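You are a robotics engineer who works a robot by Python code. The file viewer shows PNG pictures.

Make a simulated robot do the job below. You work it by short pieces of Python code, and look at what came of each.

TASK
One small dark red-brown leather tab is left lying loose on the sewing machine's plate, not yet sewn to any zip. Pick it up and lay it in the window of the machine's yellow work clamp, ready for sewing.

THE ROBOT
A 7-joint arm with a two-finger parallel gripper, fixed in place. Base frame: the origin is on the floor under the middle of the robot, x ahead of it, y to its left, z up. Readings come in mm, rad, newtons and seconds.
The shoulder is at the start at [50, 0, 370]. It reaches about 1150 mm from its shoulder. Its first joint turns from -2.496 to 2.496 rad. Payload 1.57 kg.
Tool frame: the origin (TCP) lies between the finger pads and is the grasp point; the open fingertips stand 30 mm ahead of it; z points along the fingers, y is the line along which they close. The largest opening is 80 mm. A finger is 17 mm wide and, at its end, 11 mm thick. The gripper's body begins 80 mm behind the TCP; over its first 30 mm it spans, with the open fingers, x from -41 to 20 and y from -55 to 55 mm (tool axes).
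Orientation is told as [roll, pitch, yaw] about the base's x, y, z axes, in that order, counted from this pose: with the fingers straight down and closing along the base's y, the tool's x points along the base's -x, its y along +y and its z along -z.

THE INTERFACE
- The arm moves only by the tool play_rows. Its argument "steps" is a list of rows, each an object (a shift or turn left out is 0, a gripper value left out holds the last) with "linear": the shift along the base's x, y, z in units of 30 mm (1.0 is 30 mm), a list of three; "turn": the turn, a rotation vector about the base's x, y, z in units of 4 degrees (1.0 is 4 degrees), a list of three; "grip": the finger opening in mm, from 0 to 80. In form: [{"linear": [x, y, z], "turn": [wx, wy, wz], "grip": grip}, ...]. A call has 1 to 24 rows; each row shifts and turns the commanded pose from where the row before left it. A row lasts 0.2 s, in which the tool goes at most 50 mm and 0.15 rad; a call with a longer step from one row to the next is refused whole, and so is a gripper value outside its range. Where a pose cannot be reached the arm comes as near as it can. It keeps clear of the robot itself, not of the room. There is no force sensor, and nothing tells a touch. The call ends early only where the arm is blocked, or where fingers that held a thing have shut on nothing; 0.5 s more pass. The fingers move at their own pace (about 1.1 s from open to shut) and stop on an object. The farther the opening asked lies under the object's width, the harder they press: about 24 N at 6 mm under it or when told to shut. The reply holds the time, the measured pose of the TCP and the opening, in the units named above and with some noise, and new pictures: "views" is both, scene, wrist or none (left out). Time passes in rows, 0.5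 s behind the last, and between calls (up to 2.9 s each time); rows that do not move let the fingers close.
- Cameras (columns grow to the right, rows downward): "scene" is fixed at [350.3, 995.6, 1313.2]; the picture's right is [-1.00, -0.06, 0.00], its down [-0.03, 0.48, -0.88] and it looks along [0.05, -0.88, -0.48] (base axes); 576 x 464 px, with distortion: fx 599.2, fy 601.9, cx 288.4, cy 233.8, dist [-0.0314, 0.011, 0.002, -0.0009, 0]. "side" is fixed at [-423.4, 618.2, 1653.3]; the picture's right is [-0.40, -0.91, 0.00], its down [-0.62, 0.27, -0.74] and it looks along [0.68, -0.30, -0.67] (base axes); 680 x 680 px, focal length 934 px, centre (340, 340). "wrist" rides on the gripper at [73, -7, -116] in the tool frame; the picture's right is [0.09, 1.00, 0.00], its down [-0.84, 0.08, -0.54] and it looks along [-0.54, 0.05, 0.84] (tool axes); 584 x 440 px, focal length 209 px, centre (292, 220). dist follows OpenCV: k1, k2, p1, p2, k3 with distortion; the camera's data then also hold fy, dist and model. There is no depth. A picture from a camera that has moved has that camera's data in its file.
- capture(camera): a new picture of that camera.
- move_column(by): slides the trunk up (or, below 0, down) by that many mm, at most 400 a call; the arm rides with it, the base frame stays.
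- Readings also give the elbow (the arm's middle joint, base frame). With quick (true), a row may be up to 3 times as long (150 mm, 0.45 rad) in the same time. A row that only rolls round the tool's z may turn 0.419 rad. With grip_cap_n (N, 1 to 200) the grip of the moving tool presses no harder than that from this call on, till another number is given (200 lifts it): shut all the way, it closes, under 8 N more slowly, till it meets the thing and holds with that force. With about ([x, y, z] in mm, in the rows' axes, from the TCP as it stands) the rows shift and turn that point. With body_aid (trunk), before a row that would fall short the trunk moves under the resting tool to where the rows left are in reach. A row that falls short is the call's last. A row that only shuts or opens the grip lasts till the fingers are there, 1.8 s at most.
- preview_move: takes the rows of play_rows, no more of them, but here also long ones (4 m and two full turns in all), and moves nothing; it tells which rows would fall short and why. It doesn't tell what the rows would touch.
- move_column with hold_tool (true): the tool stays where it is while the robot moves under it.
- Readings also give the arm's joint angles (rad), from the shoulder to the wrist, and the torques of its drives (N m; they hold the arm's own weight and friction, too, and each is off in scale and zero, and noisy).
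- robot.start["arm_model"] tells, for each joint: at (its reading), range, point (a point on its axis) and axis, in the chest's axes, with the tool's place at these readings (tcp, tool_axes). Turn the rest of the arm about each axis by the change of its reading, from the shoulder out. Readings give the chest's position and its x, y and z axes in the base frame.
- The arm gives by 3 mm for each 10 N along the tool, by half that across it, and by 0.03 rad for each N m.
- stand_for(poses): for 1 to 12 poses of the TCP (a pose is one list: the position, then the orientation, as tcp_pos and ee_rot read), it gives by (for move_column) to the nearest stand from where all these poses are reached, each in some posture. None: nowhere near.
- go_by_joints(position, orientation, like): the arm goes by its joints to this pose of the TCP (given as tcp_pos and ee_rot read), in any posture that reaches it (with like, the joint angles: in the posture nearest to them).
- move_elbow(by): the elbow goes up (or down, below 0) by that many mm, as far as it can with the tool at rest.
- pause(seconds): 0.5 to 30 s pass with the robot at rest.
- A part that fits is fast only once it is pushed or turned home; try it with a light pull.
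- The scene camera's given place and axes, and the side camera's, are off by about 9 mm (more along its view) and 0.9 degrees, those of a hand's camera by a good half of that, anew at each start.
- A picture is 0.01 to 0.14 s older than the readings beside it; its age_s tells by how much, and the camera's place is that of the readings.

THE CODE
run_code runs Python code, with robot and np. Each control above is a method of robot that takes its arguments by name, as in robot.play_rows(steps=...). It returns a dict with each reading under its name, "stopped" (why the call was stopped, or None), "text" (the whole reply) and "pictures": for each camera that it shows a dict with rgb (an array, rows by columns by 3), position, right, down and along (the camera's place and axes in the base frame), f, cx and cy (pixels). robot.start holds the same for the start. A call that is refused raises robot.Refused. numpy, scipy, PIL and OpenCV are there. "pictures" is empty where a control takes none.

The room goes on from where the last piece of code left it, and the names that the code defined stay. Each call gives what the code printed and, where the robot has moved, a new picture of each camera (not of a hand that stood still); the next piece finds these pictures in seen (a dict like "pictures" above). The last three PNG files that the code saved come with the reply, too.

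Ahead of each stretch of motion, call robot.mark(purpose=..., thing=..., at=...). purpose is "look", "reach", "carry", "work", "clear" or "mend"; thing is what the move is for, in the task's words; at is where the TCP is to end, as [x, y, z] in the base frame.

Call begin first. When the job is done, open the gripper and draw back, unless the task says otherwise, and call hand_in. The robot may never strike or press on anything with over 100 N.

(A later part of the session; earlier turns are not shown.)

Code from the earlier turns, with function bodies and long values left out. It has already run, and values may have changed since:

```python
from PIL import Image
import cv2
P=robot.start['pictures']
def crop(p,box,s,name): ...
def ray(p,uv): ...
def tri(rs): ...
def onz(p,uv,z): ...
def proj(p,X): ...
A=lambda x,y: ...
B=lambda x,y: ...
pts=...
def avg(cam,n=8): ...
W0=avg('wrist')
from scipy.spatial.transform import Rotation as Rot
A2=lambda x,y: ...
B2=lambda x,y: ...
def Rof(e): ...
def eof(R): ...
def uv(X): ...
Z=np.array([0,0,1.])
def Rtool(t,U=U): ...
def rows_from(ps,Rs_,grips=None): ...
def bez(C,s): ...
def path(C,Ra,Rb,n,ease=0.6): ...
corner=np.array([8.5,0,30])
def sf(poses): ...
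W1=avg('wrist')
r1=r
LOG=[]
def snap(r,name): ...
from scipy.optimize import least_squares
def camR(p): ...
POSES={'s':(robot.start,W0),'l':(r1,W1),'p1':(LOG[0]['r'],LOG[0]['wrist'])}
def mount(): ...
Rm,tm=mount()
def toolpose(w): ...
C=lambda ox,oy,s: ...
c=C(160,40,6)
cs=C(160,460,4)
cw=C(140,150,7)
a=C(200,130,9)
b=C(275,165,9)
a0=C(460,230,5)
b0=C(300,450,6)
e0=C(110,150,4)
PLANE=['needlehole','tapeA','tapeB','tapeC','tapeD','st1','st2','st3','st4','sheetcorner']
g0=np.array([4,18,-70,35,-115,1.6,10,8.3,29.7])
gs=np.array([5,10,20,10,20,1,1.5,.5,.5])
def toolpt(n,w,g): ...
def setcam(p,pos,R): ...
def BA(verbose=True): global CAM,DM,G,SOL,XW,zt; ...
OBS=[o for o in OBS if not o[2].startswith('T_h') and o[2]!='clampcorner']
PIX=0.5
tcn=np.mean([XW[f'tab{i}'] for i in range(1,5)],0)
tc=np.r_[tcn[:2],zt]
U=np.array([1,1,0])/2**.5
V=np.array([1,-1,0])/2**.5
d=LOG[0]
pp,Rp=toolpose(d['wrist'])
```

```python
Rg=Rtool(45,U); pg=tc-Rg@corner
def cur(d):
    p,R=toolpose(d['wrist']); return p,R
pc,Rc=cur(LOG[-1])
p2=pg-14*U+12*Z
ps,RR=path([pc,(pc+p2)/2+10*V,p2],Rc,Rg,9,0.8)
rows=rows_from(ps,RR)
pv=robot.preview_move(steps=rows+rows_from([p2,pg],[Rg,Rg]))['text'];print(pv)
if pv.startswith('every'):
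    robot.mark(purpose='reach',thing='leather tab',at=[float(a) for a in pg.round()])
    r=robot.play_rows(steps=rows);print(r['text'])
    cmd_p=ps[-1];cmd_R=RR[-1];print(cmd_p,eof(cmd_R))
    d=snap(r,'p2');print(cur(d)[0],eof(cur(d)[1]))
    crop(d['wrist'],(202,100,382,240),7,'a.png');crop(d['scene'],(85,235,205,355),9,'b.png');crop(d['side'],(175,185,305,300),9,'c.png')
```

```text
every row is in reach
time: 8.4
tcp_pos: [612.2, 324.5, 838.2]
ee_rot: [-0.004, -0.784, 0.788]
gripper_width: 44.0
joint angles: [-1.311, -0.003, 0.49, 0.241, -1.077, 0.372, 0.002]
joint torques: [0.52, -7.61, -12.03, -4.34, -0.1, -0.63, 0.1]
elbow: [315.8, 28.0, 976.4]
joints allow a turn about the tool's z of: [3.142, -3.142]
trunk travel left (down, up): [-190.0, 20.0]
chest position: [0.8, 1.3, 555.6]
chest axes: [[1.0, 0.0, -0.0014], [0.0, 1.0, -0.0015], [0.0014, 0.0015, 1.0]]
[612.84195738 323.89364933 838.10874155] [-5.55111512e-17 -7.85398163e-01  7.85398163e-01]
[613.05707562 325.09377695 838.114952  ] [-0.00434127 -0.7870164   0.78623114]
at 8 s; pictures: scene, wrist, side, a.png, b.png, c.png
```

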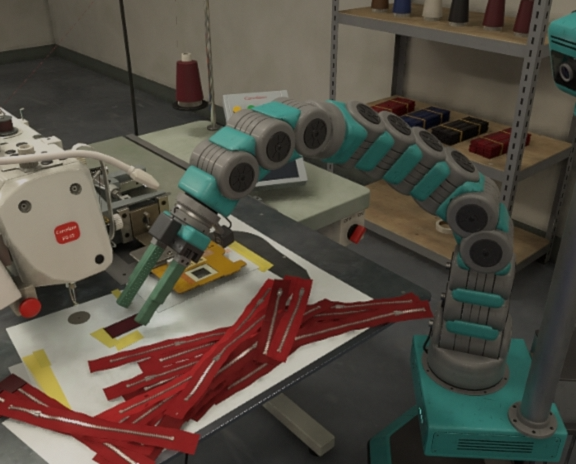

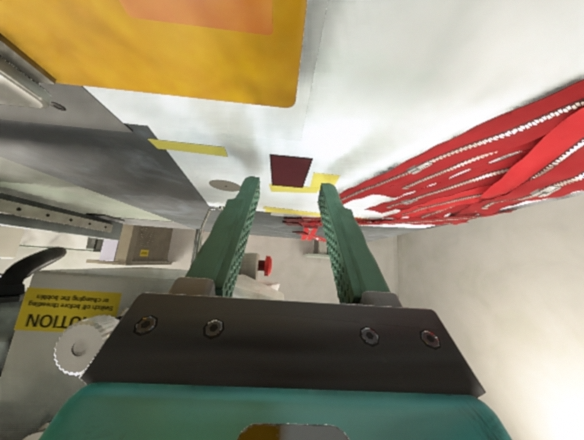

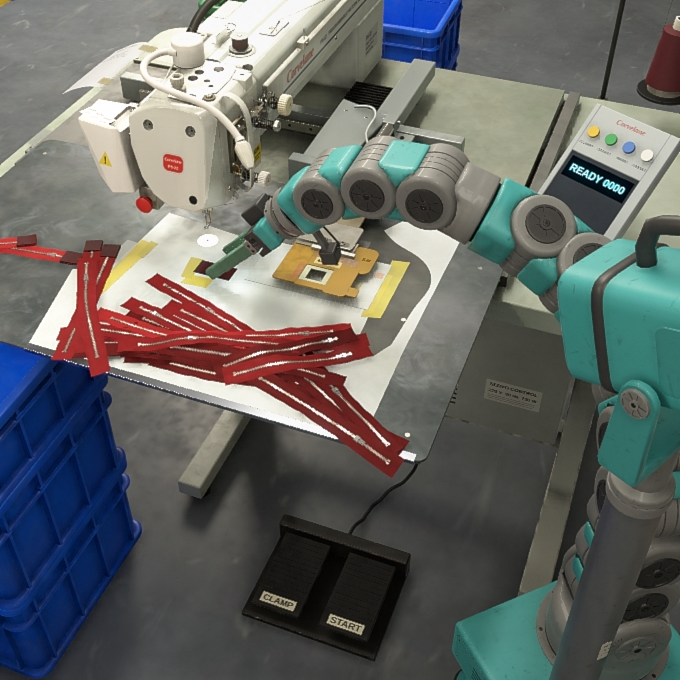

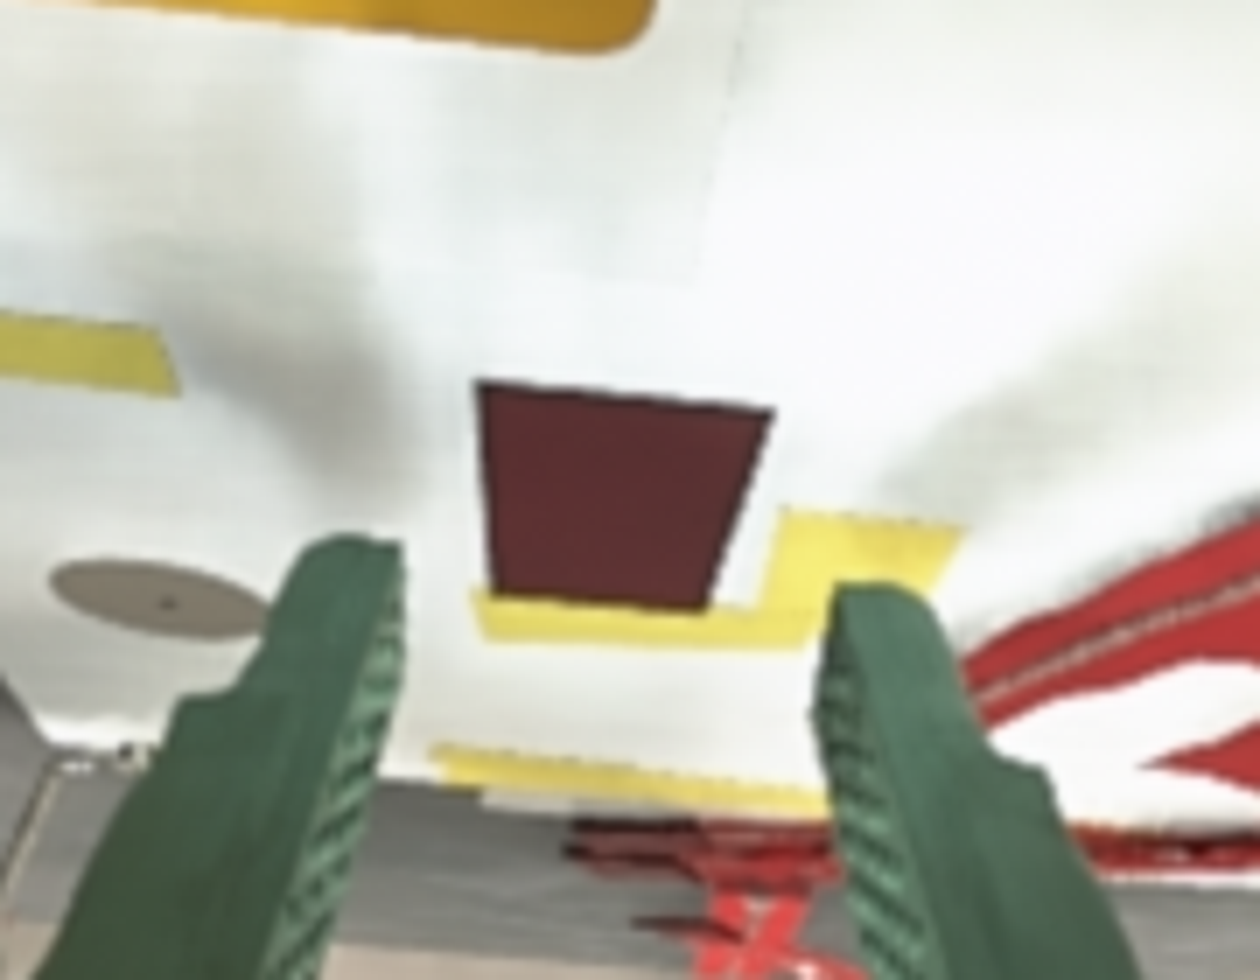

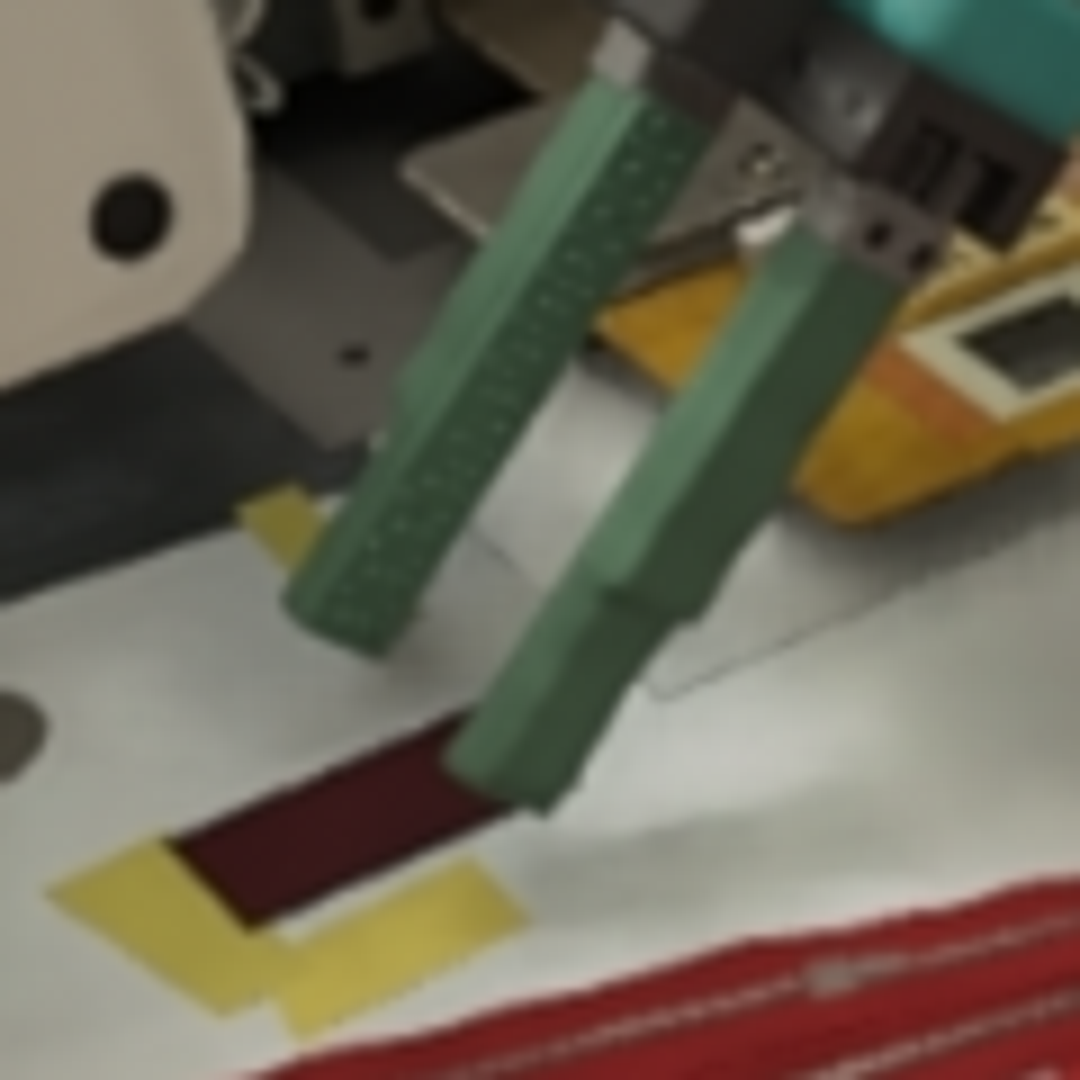

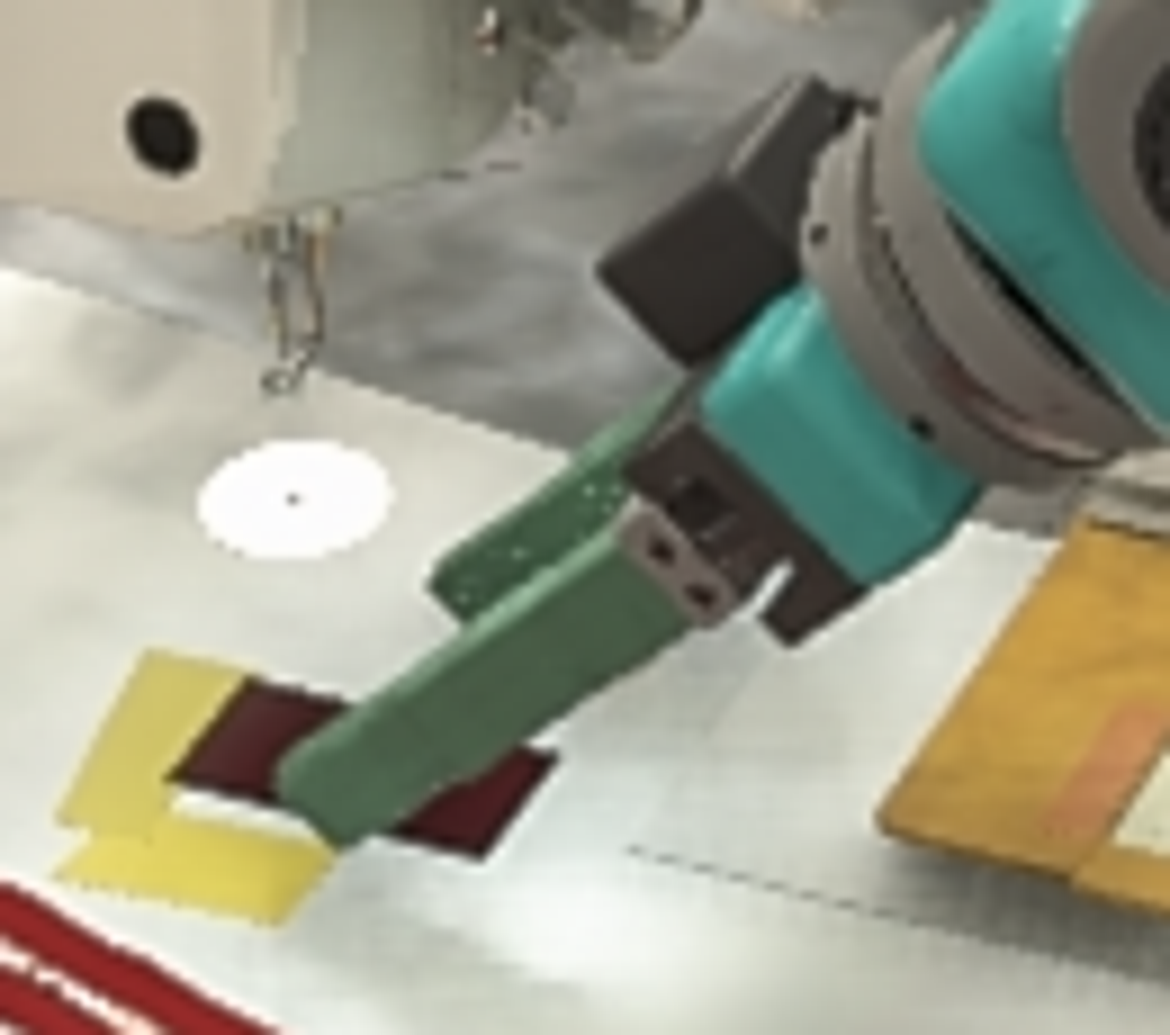

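```python
POSES['p2']=(LOG[1]['r'],LOG[1]['wrist']); Rm,tm=mount()
c=C(202,100,7);a=C(85,235,9);b=C(175,185,9)
for k,q in dict(tab1=(493,596),tab2=(474,384),tab3=(777,413),tab4=(709,613),needlehole=(168,602),tapeC=(487,641),tapeD=(970,529),tapeE=(781,511),st3=(158,327),st4=(183,398),sheetcorner=(692,286),tapeF=(470,590)).items():
    OBS.append(('wrist','p2',k,c(*q),0.35 if k!='sheetcorner' else 1))
OBS+=[('scene',None,'tapeE',a(472,853),.4),('side',None,'tapeE',b(338,851),.6),('wrist','p1','tapeE',C(160,40,6)(655,692),.4)]
OBS=[o for o in OBS if o[2]!='tapeF']
PLANE.append('tapeE')
OBS+=[('scene','p2','T_s-',a(879,235),.3),('scene','p2','T_s+',a(921,259),.3),('side','p2','T_s-',b(661,551),.3),('side','p2','T_s+',b(701,595),.3),
('side','p2','T_o-+',b(275,790),1),('side','p2','T_o++',b(338,853),1),('side','p2','T_i--',b(426,584),1),
('scene','p2','T_i-+',a(440,765),1),('scene','p2','T_o++',a(545,815),1),('scene','p2','T_o--',a(280,604),1),('scene','p2','T_i+-',a(385,659),.7),
('wrist','p2','T_i+-',c(402,541),.5),('wrist','p2','T_i++',c(836,584),.5),('wrist','p2','T_i-+',c(811,710),1)]
BA()
d=LOG[-1];pc,Rc=cur(d);print(pc,tm)
for s in (1,-1): print(pc+Rc@[8.5,s*22,30])
im=d['wrist']['rgb'].astype(int)
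print(im[151:163,275:312:4,0])
crop(d['wrist'],(240,140,350,210),12,'a.png')
```

```text
cost 39.69020573303188 cams [ -2.5  13.6   7.6   0.8  -6.9  18.3  -3.3   1.7  -2.4  -1.5   2.9  -2.7
  -4.9   1.3  -0.2  -1.9 -10.5  -3.6] g [   4.7   16.5  -73.5   35.  -115.     1.    10.4    7.8   29.7] zt 799.9 +- 0.64
pose corr [[ 0.   0.1 -0.1 -0.3  0.5 -0.1]
 [-0.   0.   0.  -0.  -0.  -0. ]
 [ 0.4  0.1  0.4  0.6  0.1  0.3]
 [-0.4 -0.2 -0.3  0.1 -0.5  0. ]]
[]
tab [634.  344.7 800.3] z [800.3 800.3 800.4 800.1] len 57.0 29.6 ang 45.2 45.4
win [551.4 219.2 811.1] z [811.4 811.4 810.8 810.9] len 24.5 22.9 ang 44.9 44.7
fr [550.9 219.5 812.5] z [812.7 812.4 812.3 812.6] len 41.0 35.4 ang 44.7 45.1
[612.82630242 324.9618619  838.13614638] [  73.1703106    -6.5        -115.96529424]
[608.14022857 351.23517536 810.85971494]
[639.1987001  320.06862538 810.99203327]
[[239 242 242 241 242 243 245 247 248 248]
 [242 242 242 242 240 243 245 246 247 248]
 [236 243 244 244 239 242 244 246 246 248]
 [162 223 233 238 242 244 244 246 246 247]
 [ 83 131 138 174 228 236 244 248 247 246]
 [ 74  67  64  92 136 160 212 236 241 249]
 [ 86  81  79  70  69  84 122 138 180 235]
 [ 90  88  87  84  82  77  70  66  99 134]
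 [ 89  90  89  89  88  87  85  83  77  65]
 [ 89  89  89  90  89  89  90  92  92 100]
 [ 89  89  89  89  89  88  90  93  95 135]
 [ 89  88  88  89  89  88  90  93  93 146]]
at 8 s; pictures: a.png
```

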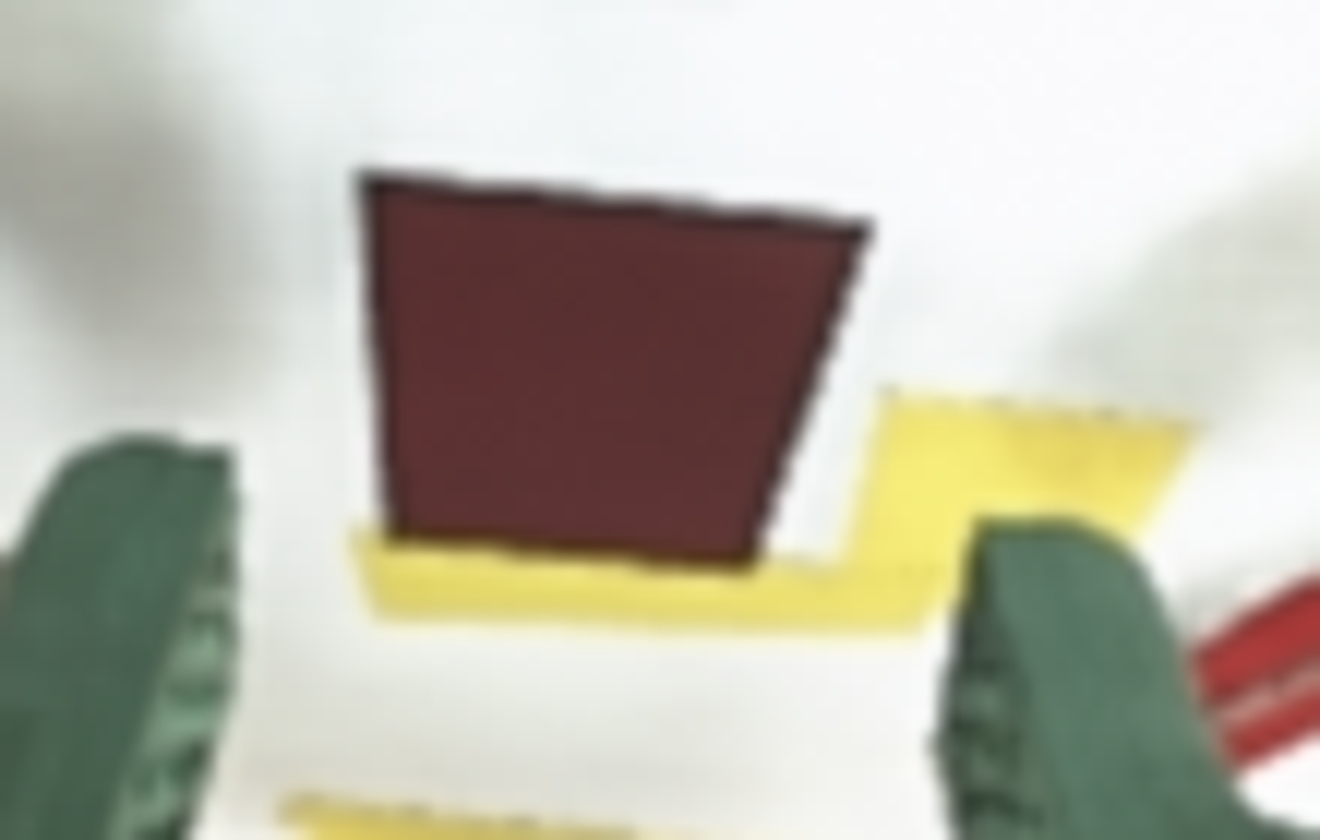

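```python
tc=np.array([634.0,344.7,799.9])
pg=tc-Rg@corner-1.1*Z
# keep the commanded orientation; shift so that the finger corners land at the tab's middle
delta=(pg+Rg@corner)-(pc+Rc@corner);print(delta)
ps,RR=path([pc,pc+delta*[.85,.85,.55],pc+delta],Rg,Rg,5,1.0)
rows=rows_from(ps,RR,[39]*6)
robot.mark(purpose='reach',thing='leather tab',at=[float(a) for a in pg.round()])
r=robot.play_rows(steps=rows);print(r['text'])
cmd_p=ps[-1];print(cmd_p)
d=snap(r,'p3');pc,Rc=cur(d);print(pc,eof(Rc))
for s in (1,-1): print(pc+Rc@[8.5,s*19.5,30])
crop(d['wrist'],(240,140,350,210),12,'a.png');crop(d['scene'],(85,275,175,355),12,'b.png');crop(d['side'],(175,225,265,300),12,'c.png')
```

```text
[ 10.33053566   9.04809963 -12.1258741 ]
time: 9.7
tcp_pos: [621.9, 332.2, 828.0]
ee_rot: [-0.004, -0.784, 0.788]
gripper_width: 38.9
joint angles: [-1.321, 0.009, 0.499, 0.232, -1.063, 0.365, -0.024]
joint torques: [0.11, -6.7, -10.82, -2.16, 0.05, 0.98, 0.05]
elbow: [321.2, 38.8, 973.7]
joints allow a turn about the tool's z of: [3.142, -2.967]
trunk travel left (down, up): [-190.0, 20.0]
chest position: [0.8, 1.3, 555.6]
chest axes: [[1.0, 0.0, -0.0013], [0.0, 1.0, -0.0015], [0.0013, 0.0015, 1.0]]
[623.15683808 334.00996153 826.01027227]
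[622.14815865 332.67451277 827.40268408] [-0.00187833 -0.78742985  0.78667718]
[619.17545283 357.22685542 800.18420707]
[646.75116306 329.64828524 800.23590066]
at 10 s; pictures: scene, wrist, side, a.png, b.png, c.png
```

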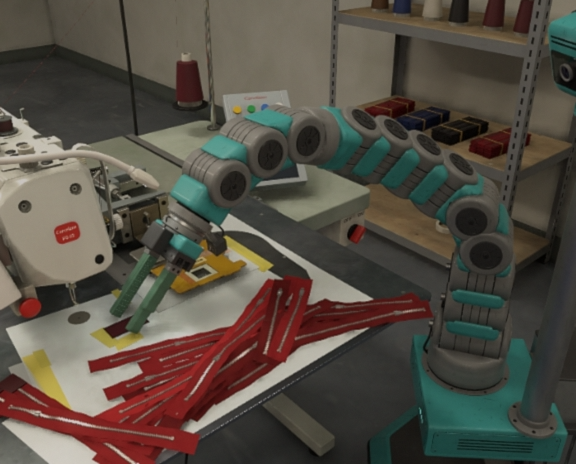

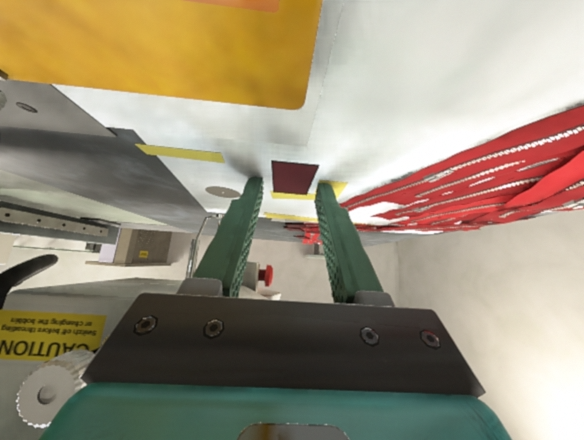

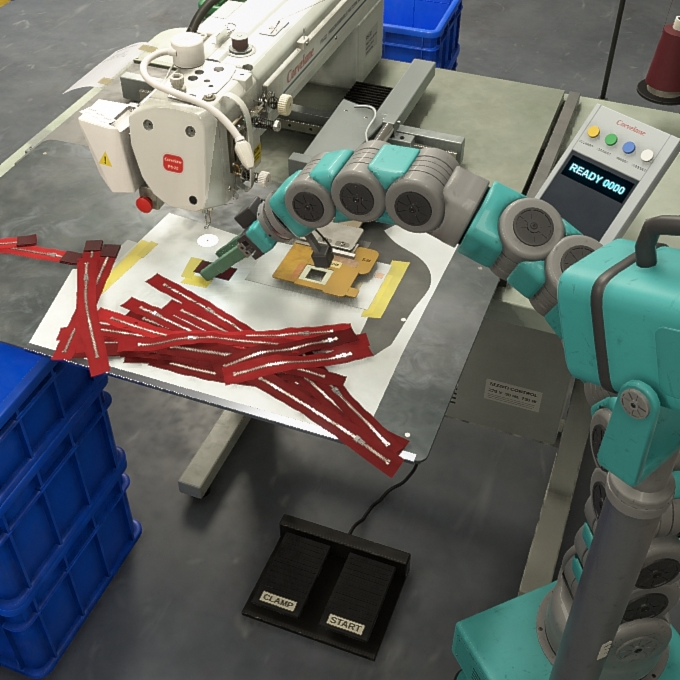

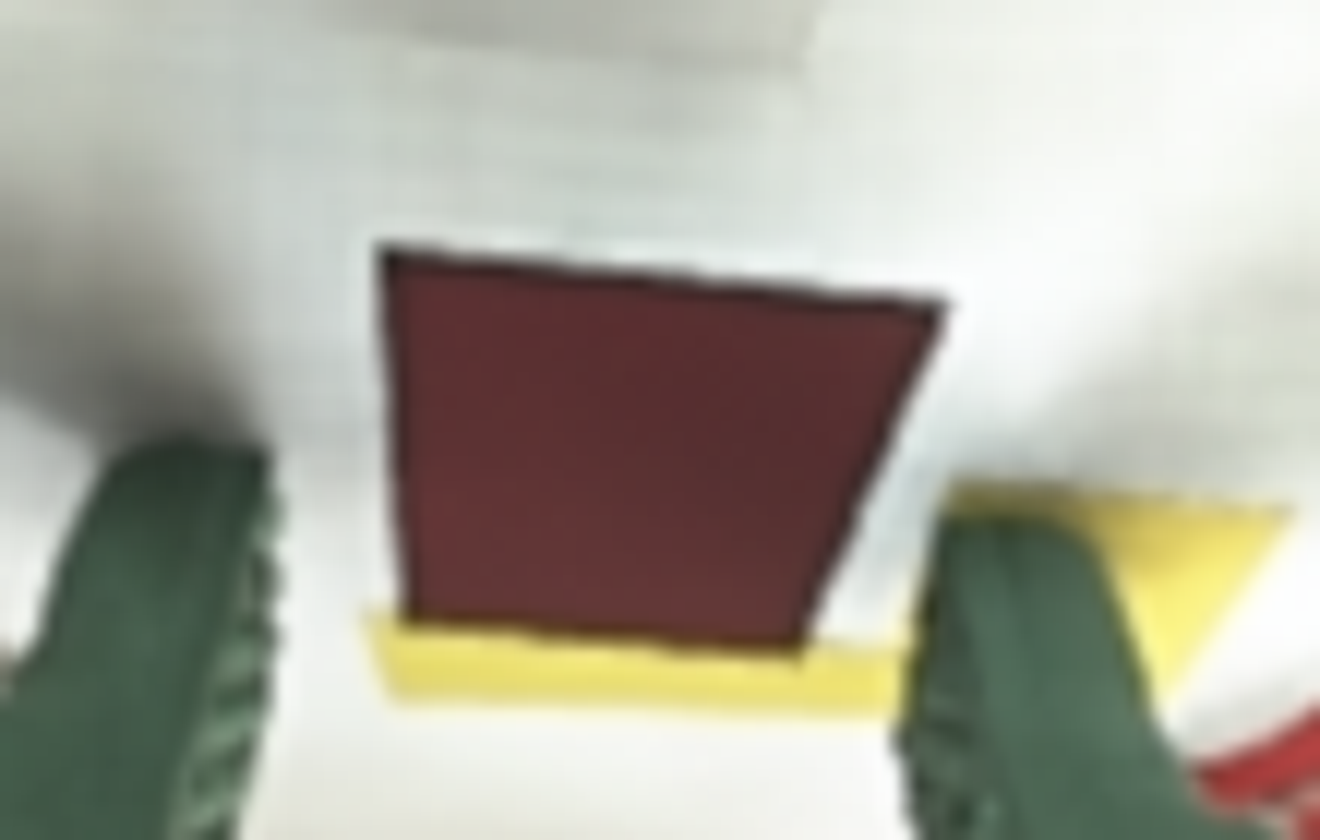

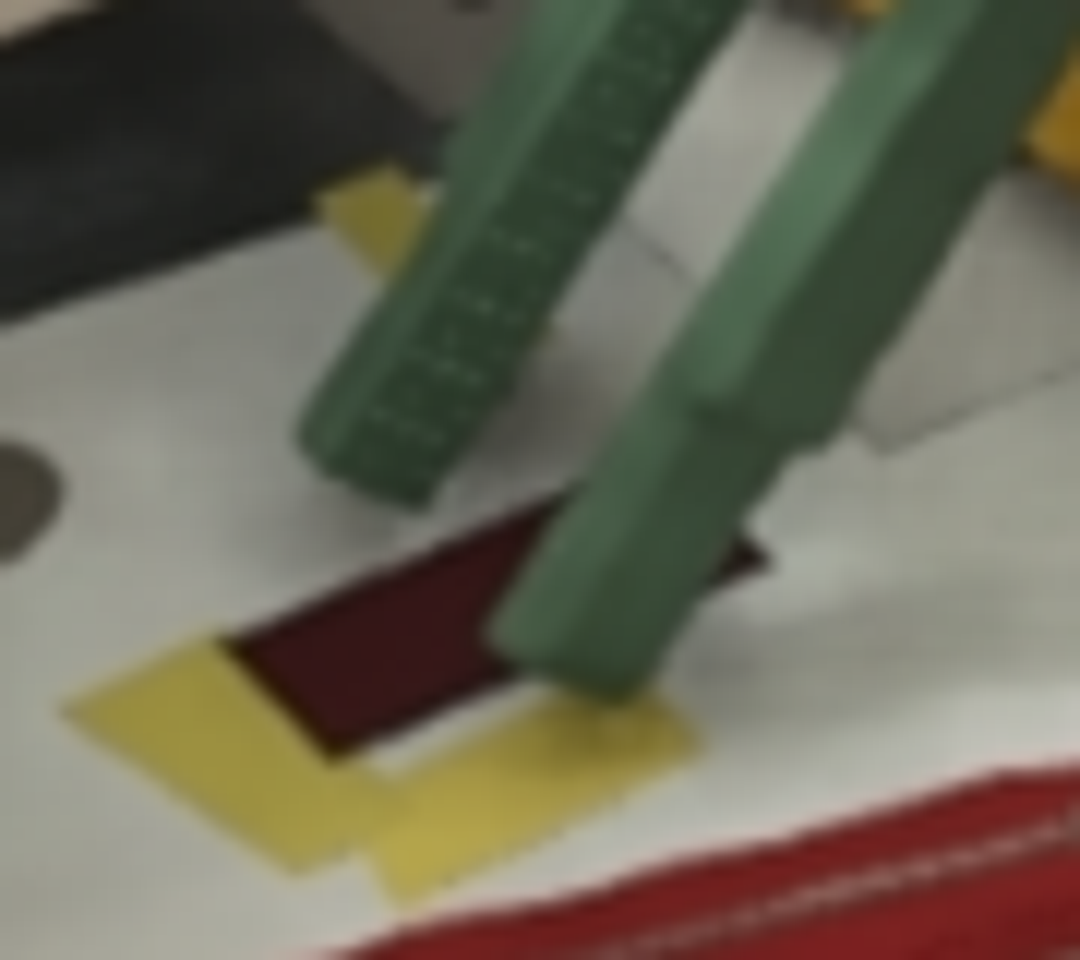

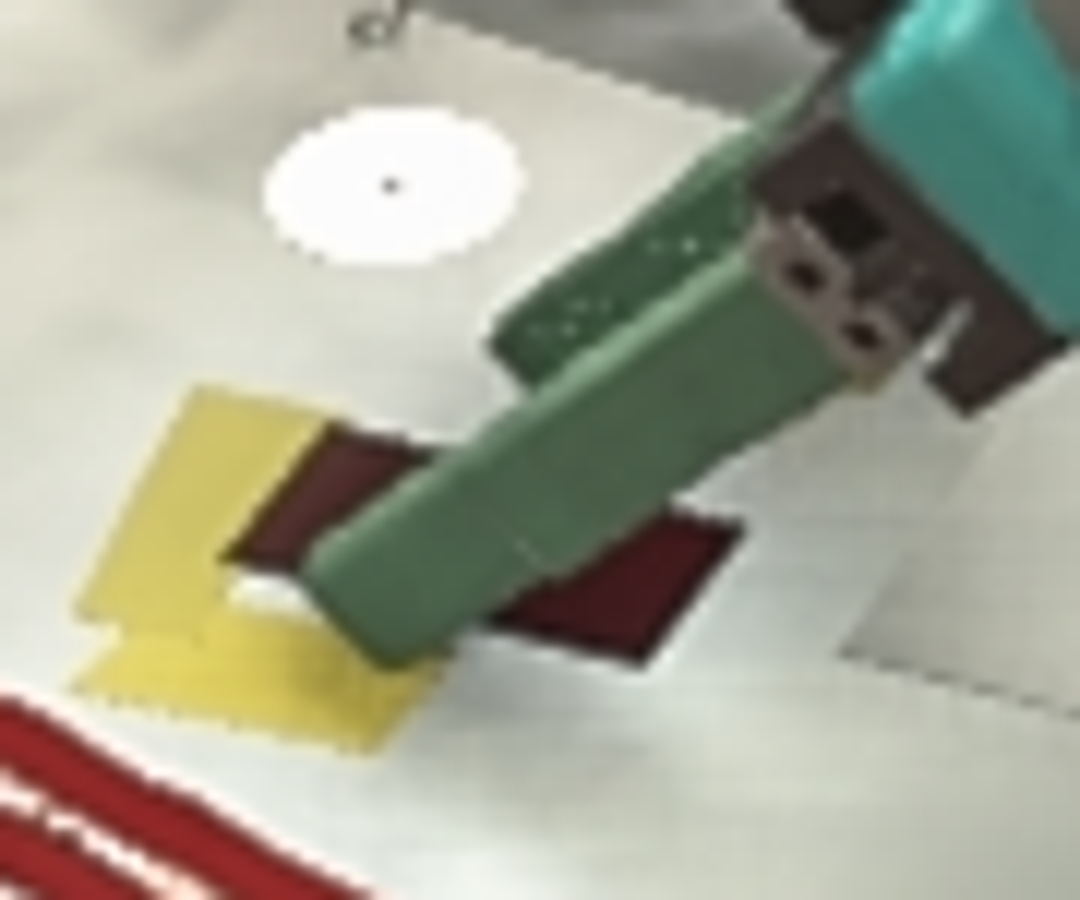

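```python
robot.mark(purpose='reach',thing='leather tab',at=[float(a) for a in pg.round()])
r=robot.play_rows(steps=[{'grip':0}],grip_cap_n=6);print(r['text'])
d=snap(r,'p4');pc,Rc=cur(d);print(pc,eof(Rc))
crop(d['wrist'],(240,140,350,210),12,'a.png');crop(d['scene'],(85,275,175,355),12,'b.png')
```

```text
time: 12.4
tcp_pos: [620.9, 332.7, 826.9]
ee_rot: [0.001, -0.781, 0.782]
gripper_width: 2.3
joint angles: [-1.321, 0.01, 0.497, 0.23, -1.058, 0.365, -0.021]
joint torques: [-0.17, -7.18, -11.72, -2.06, 0.12, -0.49, 0.01]
elbow: [320.2, 40.9, 976.2]
joints allow a turn about the tool's z of: [3.142, -2.967]
trunk travel left (down, up): [-190.0, 20.0]
chest position: [0.8, 1.3, 555.6]
chest axes: [[1.0, -0.0001, -0.0013], [0.0001, 1.0, -0.0016], [0.0013, 0.0016, 1.0]]
[623.72624131 333.83316361 827.36198863] [ 2.08447084e-04 -7.82568231e-01  7.80004223e-01]
at 12 s; pictures: scene, wrist, side, a.png, b.png
```

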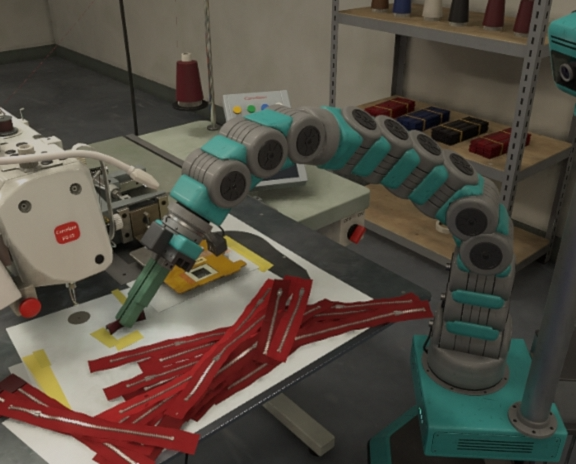

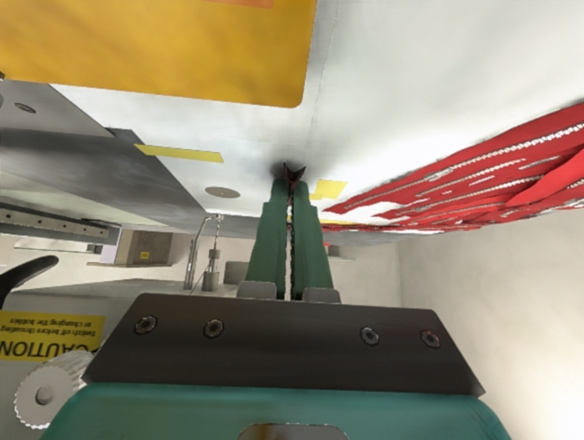

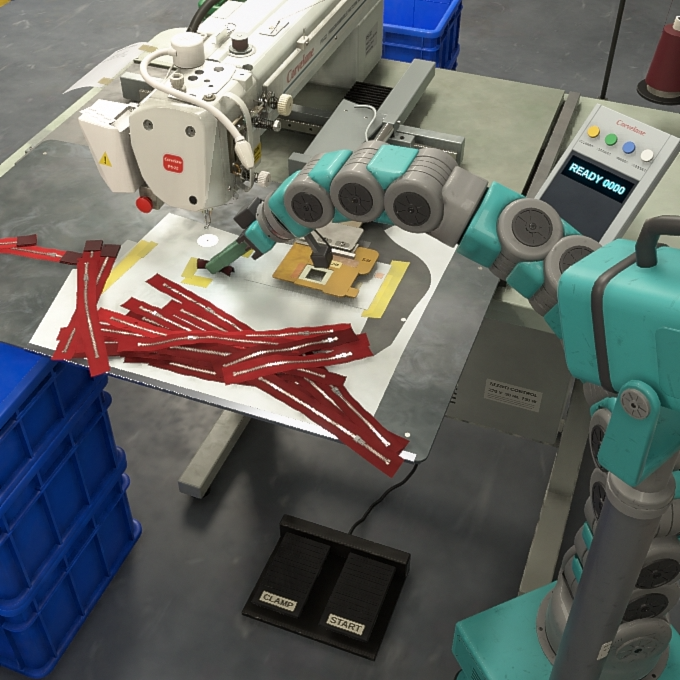

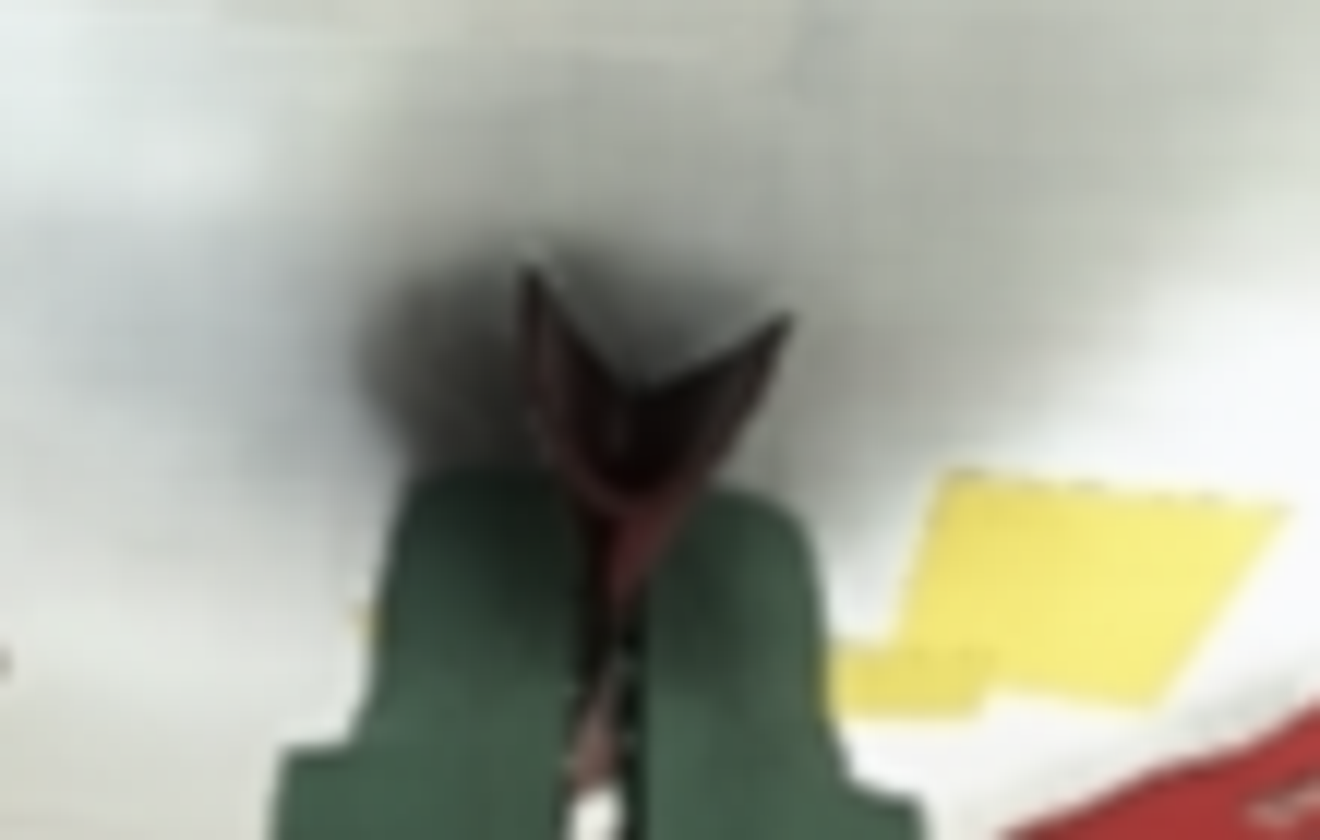

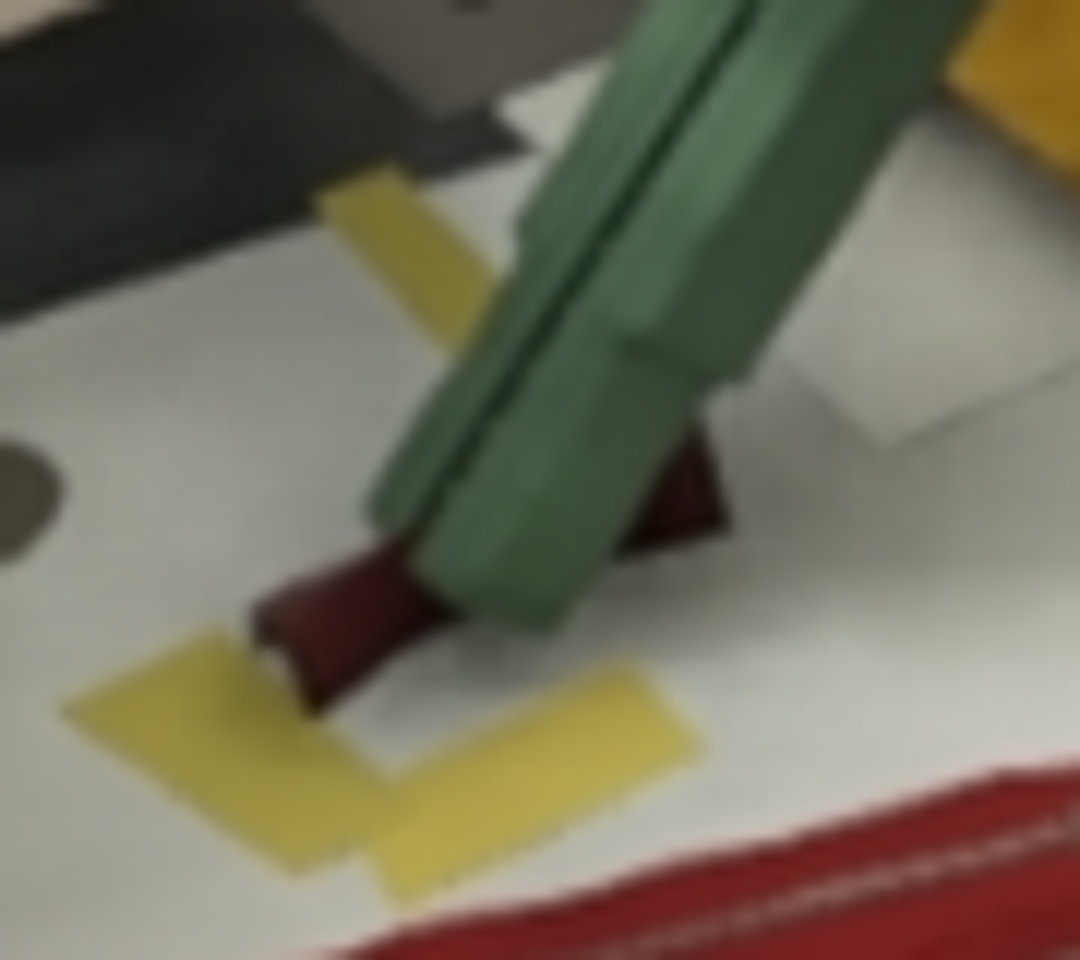

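```python
wc=np.array([551.1,219.4,812.5])
pw=wc-Rg@corner
p5=pw+7*Z
ps,RR=path([cmd_p,cmd_p+42*Z-14*U,p5+22*Z+25*U,p5],Rg,Rg,12,0.8)
rows=rows_from(ps,RR)
print([uv(p+Rg@corner).round().tolist() for p in ps])
pv=robot.preview_move(steps=rows)['text'];print(pv)
if pv.startswith('every'):
    robot.mark(purpose='carry',thing='leather tab',at=[float(a) for a in pw.round()])
    r=robot.play_rows(steps=rows);print(r['text'])
    cmd_p=ps[-1];print(cmd_p)
    d=snap(r,'p5');pc,Rc=cur(d);print(pc,eof(Rc),pc+Rc@corner)
    crop(d['wrist'],(240,130,350,210),12,'a.png');crop(d['scene'],(155,225,245,305),12,'b.png');crop(d['side'],(270,230,360,305),12,'c.png')
```

```text
[[-0.0, -0.0, -1.0], [-2.0, 0.0, 4.0], [-8.0, 1.0, 12.0], [-19.0, 3.0, 20.0], [-33.0, 6.0, 26.0], [-51.0, 10.0, 31.0], [-69.0, 15.0, 33.0], [-88.0, 19.0, 34.0], [-105.0, 23.0, 33.0], [-121.0, 26.0, 31.0], [-134.0, 29.0, 27.0], [-143.0, 30.0, 23.0], [-147.0, 30.0, 20.0]]
every row is in reach
time: 15.2
tcp_pos: [540.2, 206.0, 847.8]
ee_rot: [0.003, -0.78, 0.782]
gripper_width: 2.7
joint angles: [-1.037, -0.113, 0.529, 0.356, -1.196, 0.4, 0.115]
joint torques: [-0.03, -5.67, -9.08, -2.02, -0.05, -0.89, 0.01]
elbow: [263.1, -102.1, 974.5]
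joints allow a turn about the tool's z of: [4.014, -3.142]
trunk travel left (down, up): [-190.0, 20.0]
chest position: [0.6, 0.8, 556.3]
chest axes: [[1.0, 0.0, -0.0009], [0.0, 1.0, -0.0006], [0.0009, 0.0006, 1.0]]
[540.35       208.65       846.72361108]
[541.07624156 206.9785803  847.38813782] [-0.00084819 -0.7828001   0.78248377] [551.82526588 217.62925157 820.12512849]
at 15 s; pictures: scene, wrist, side, a.png, b.png, c.png
```

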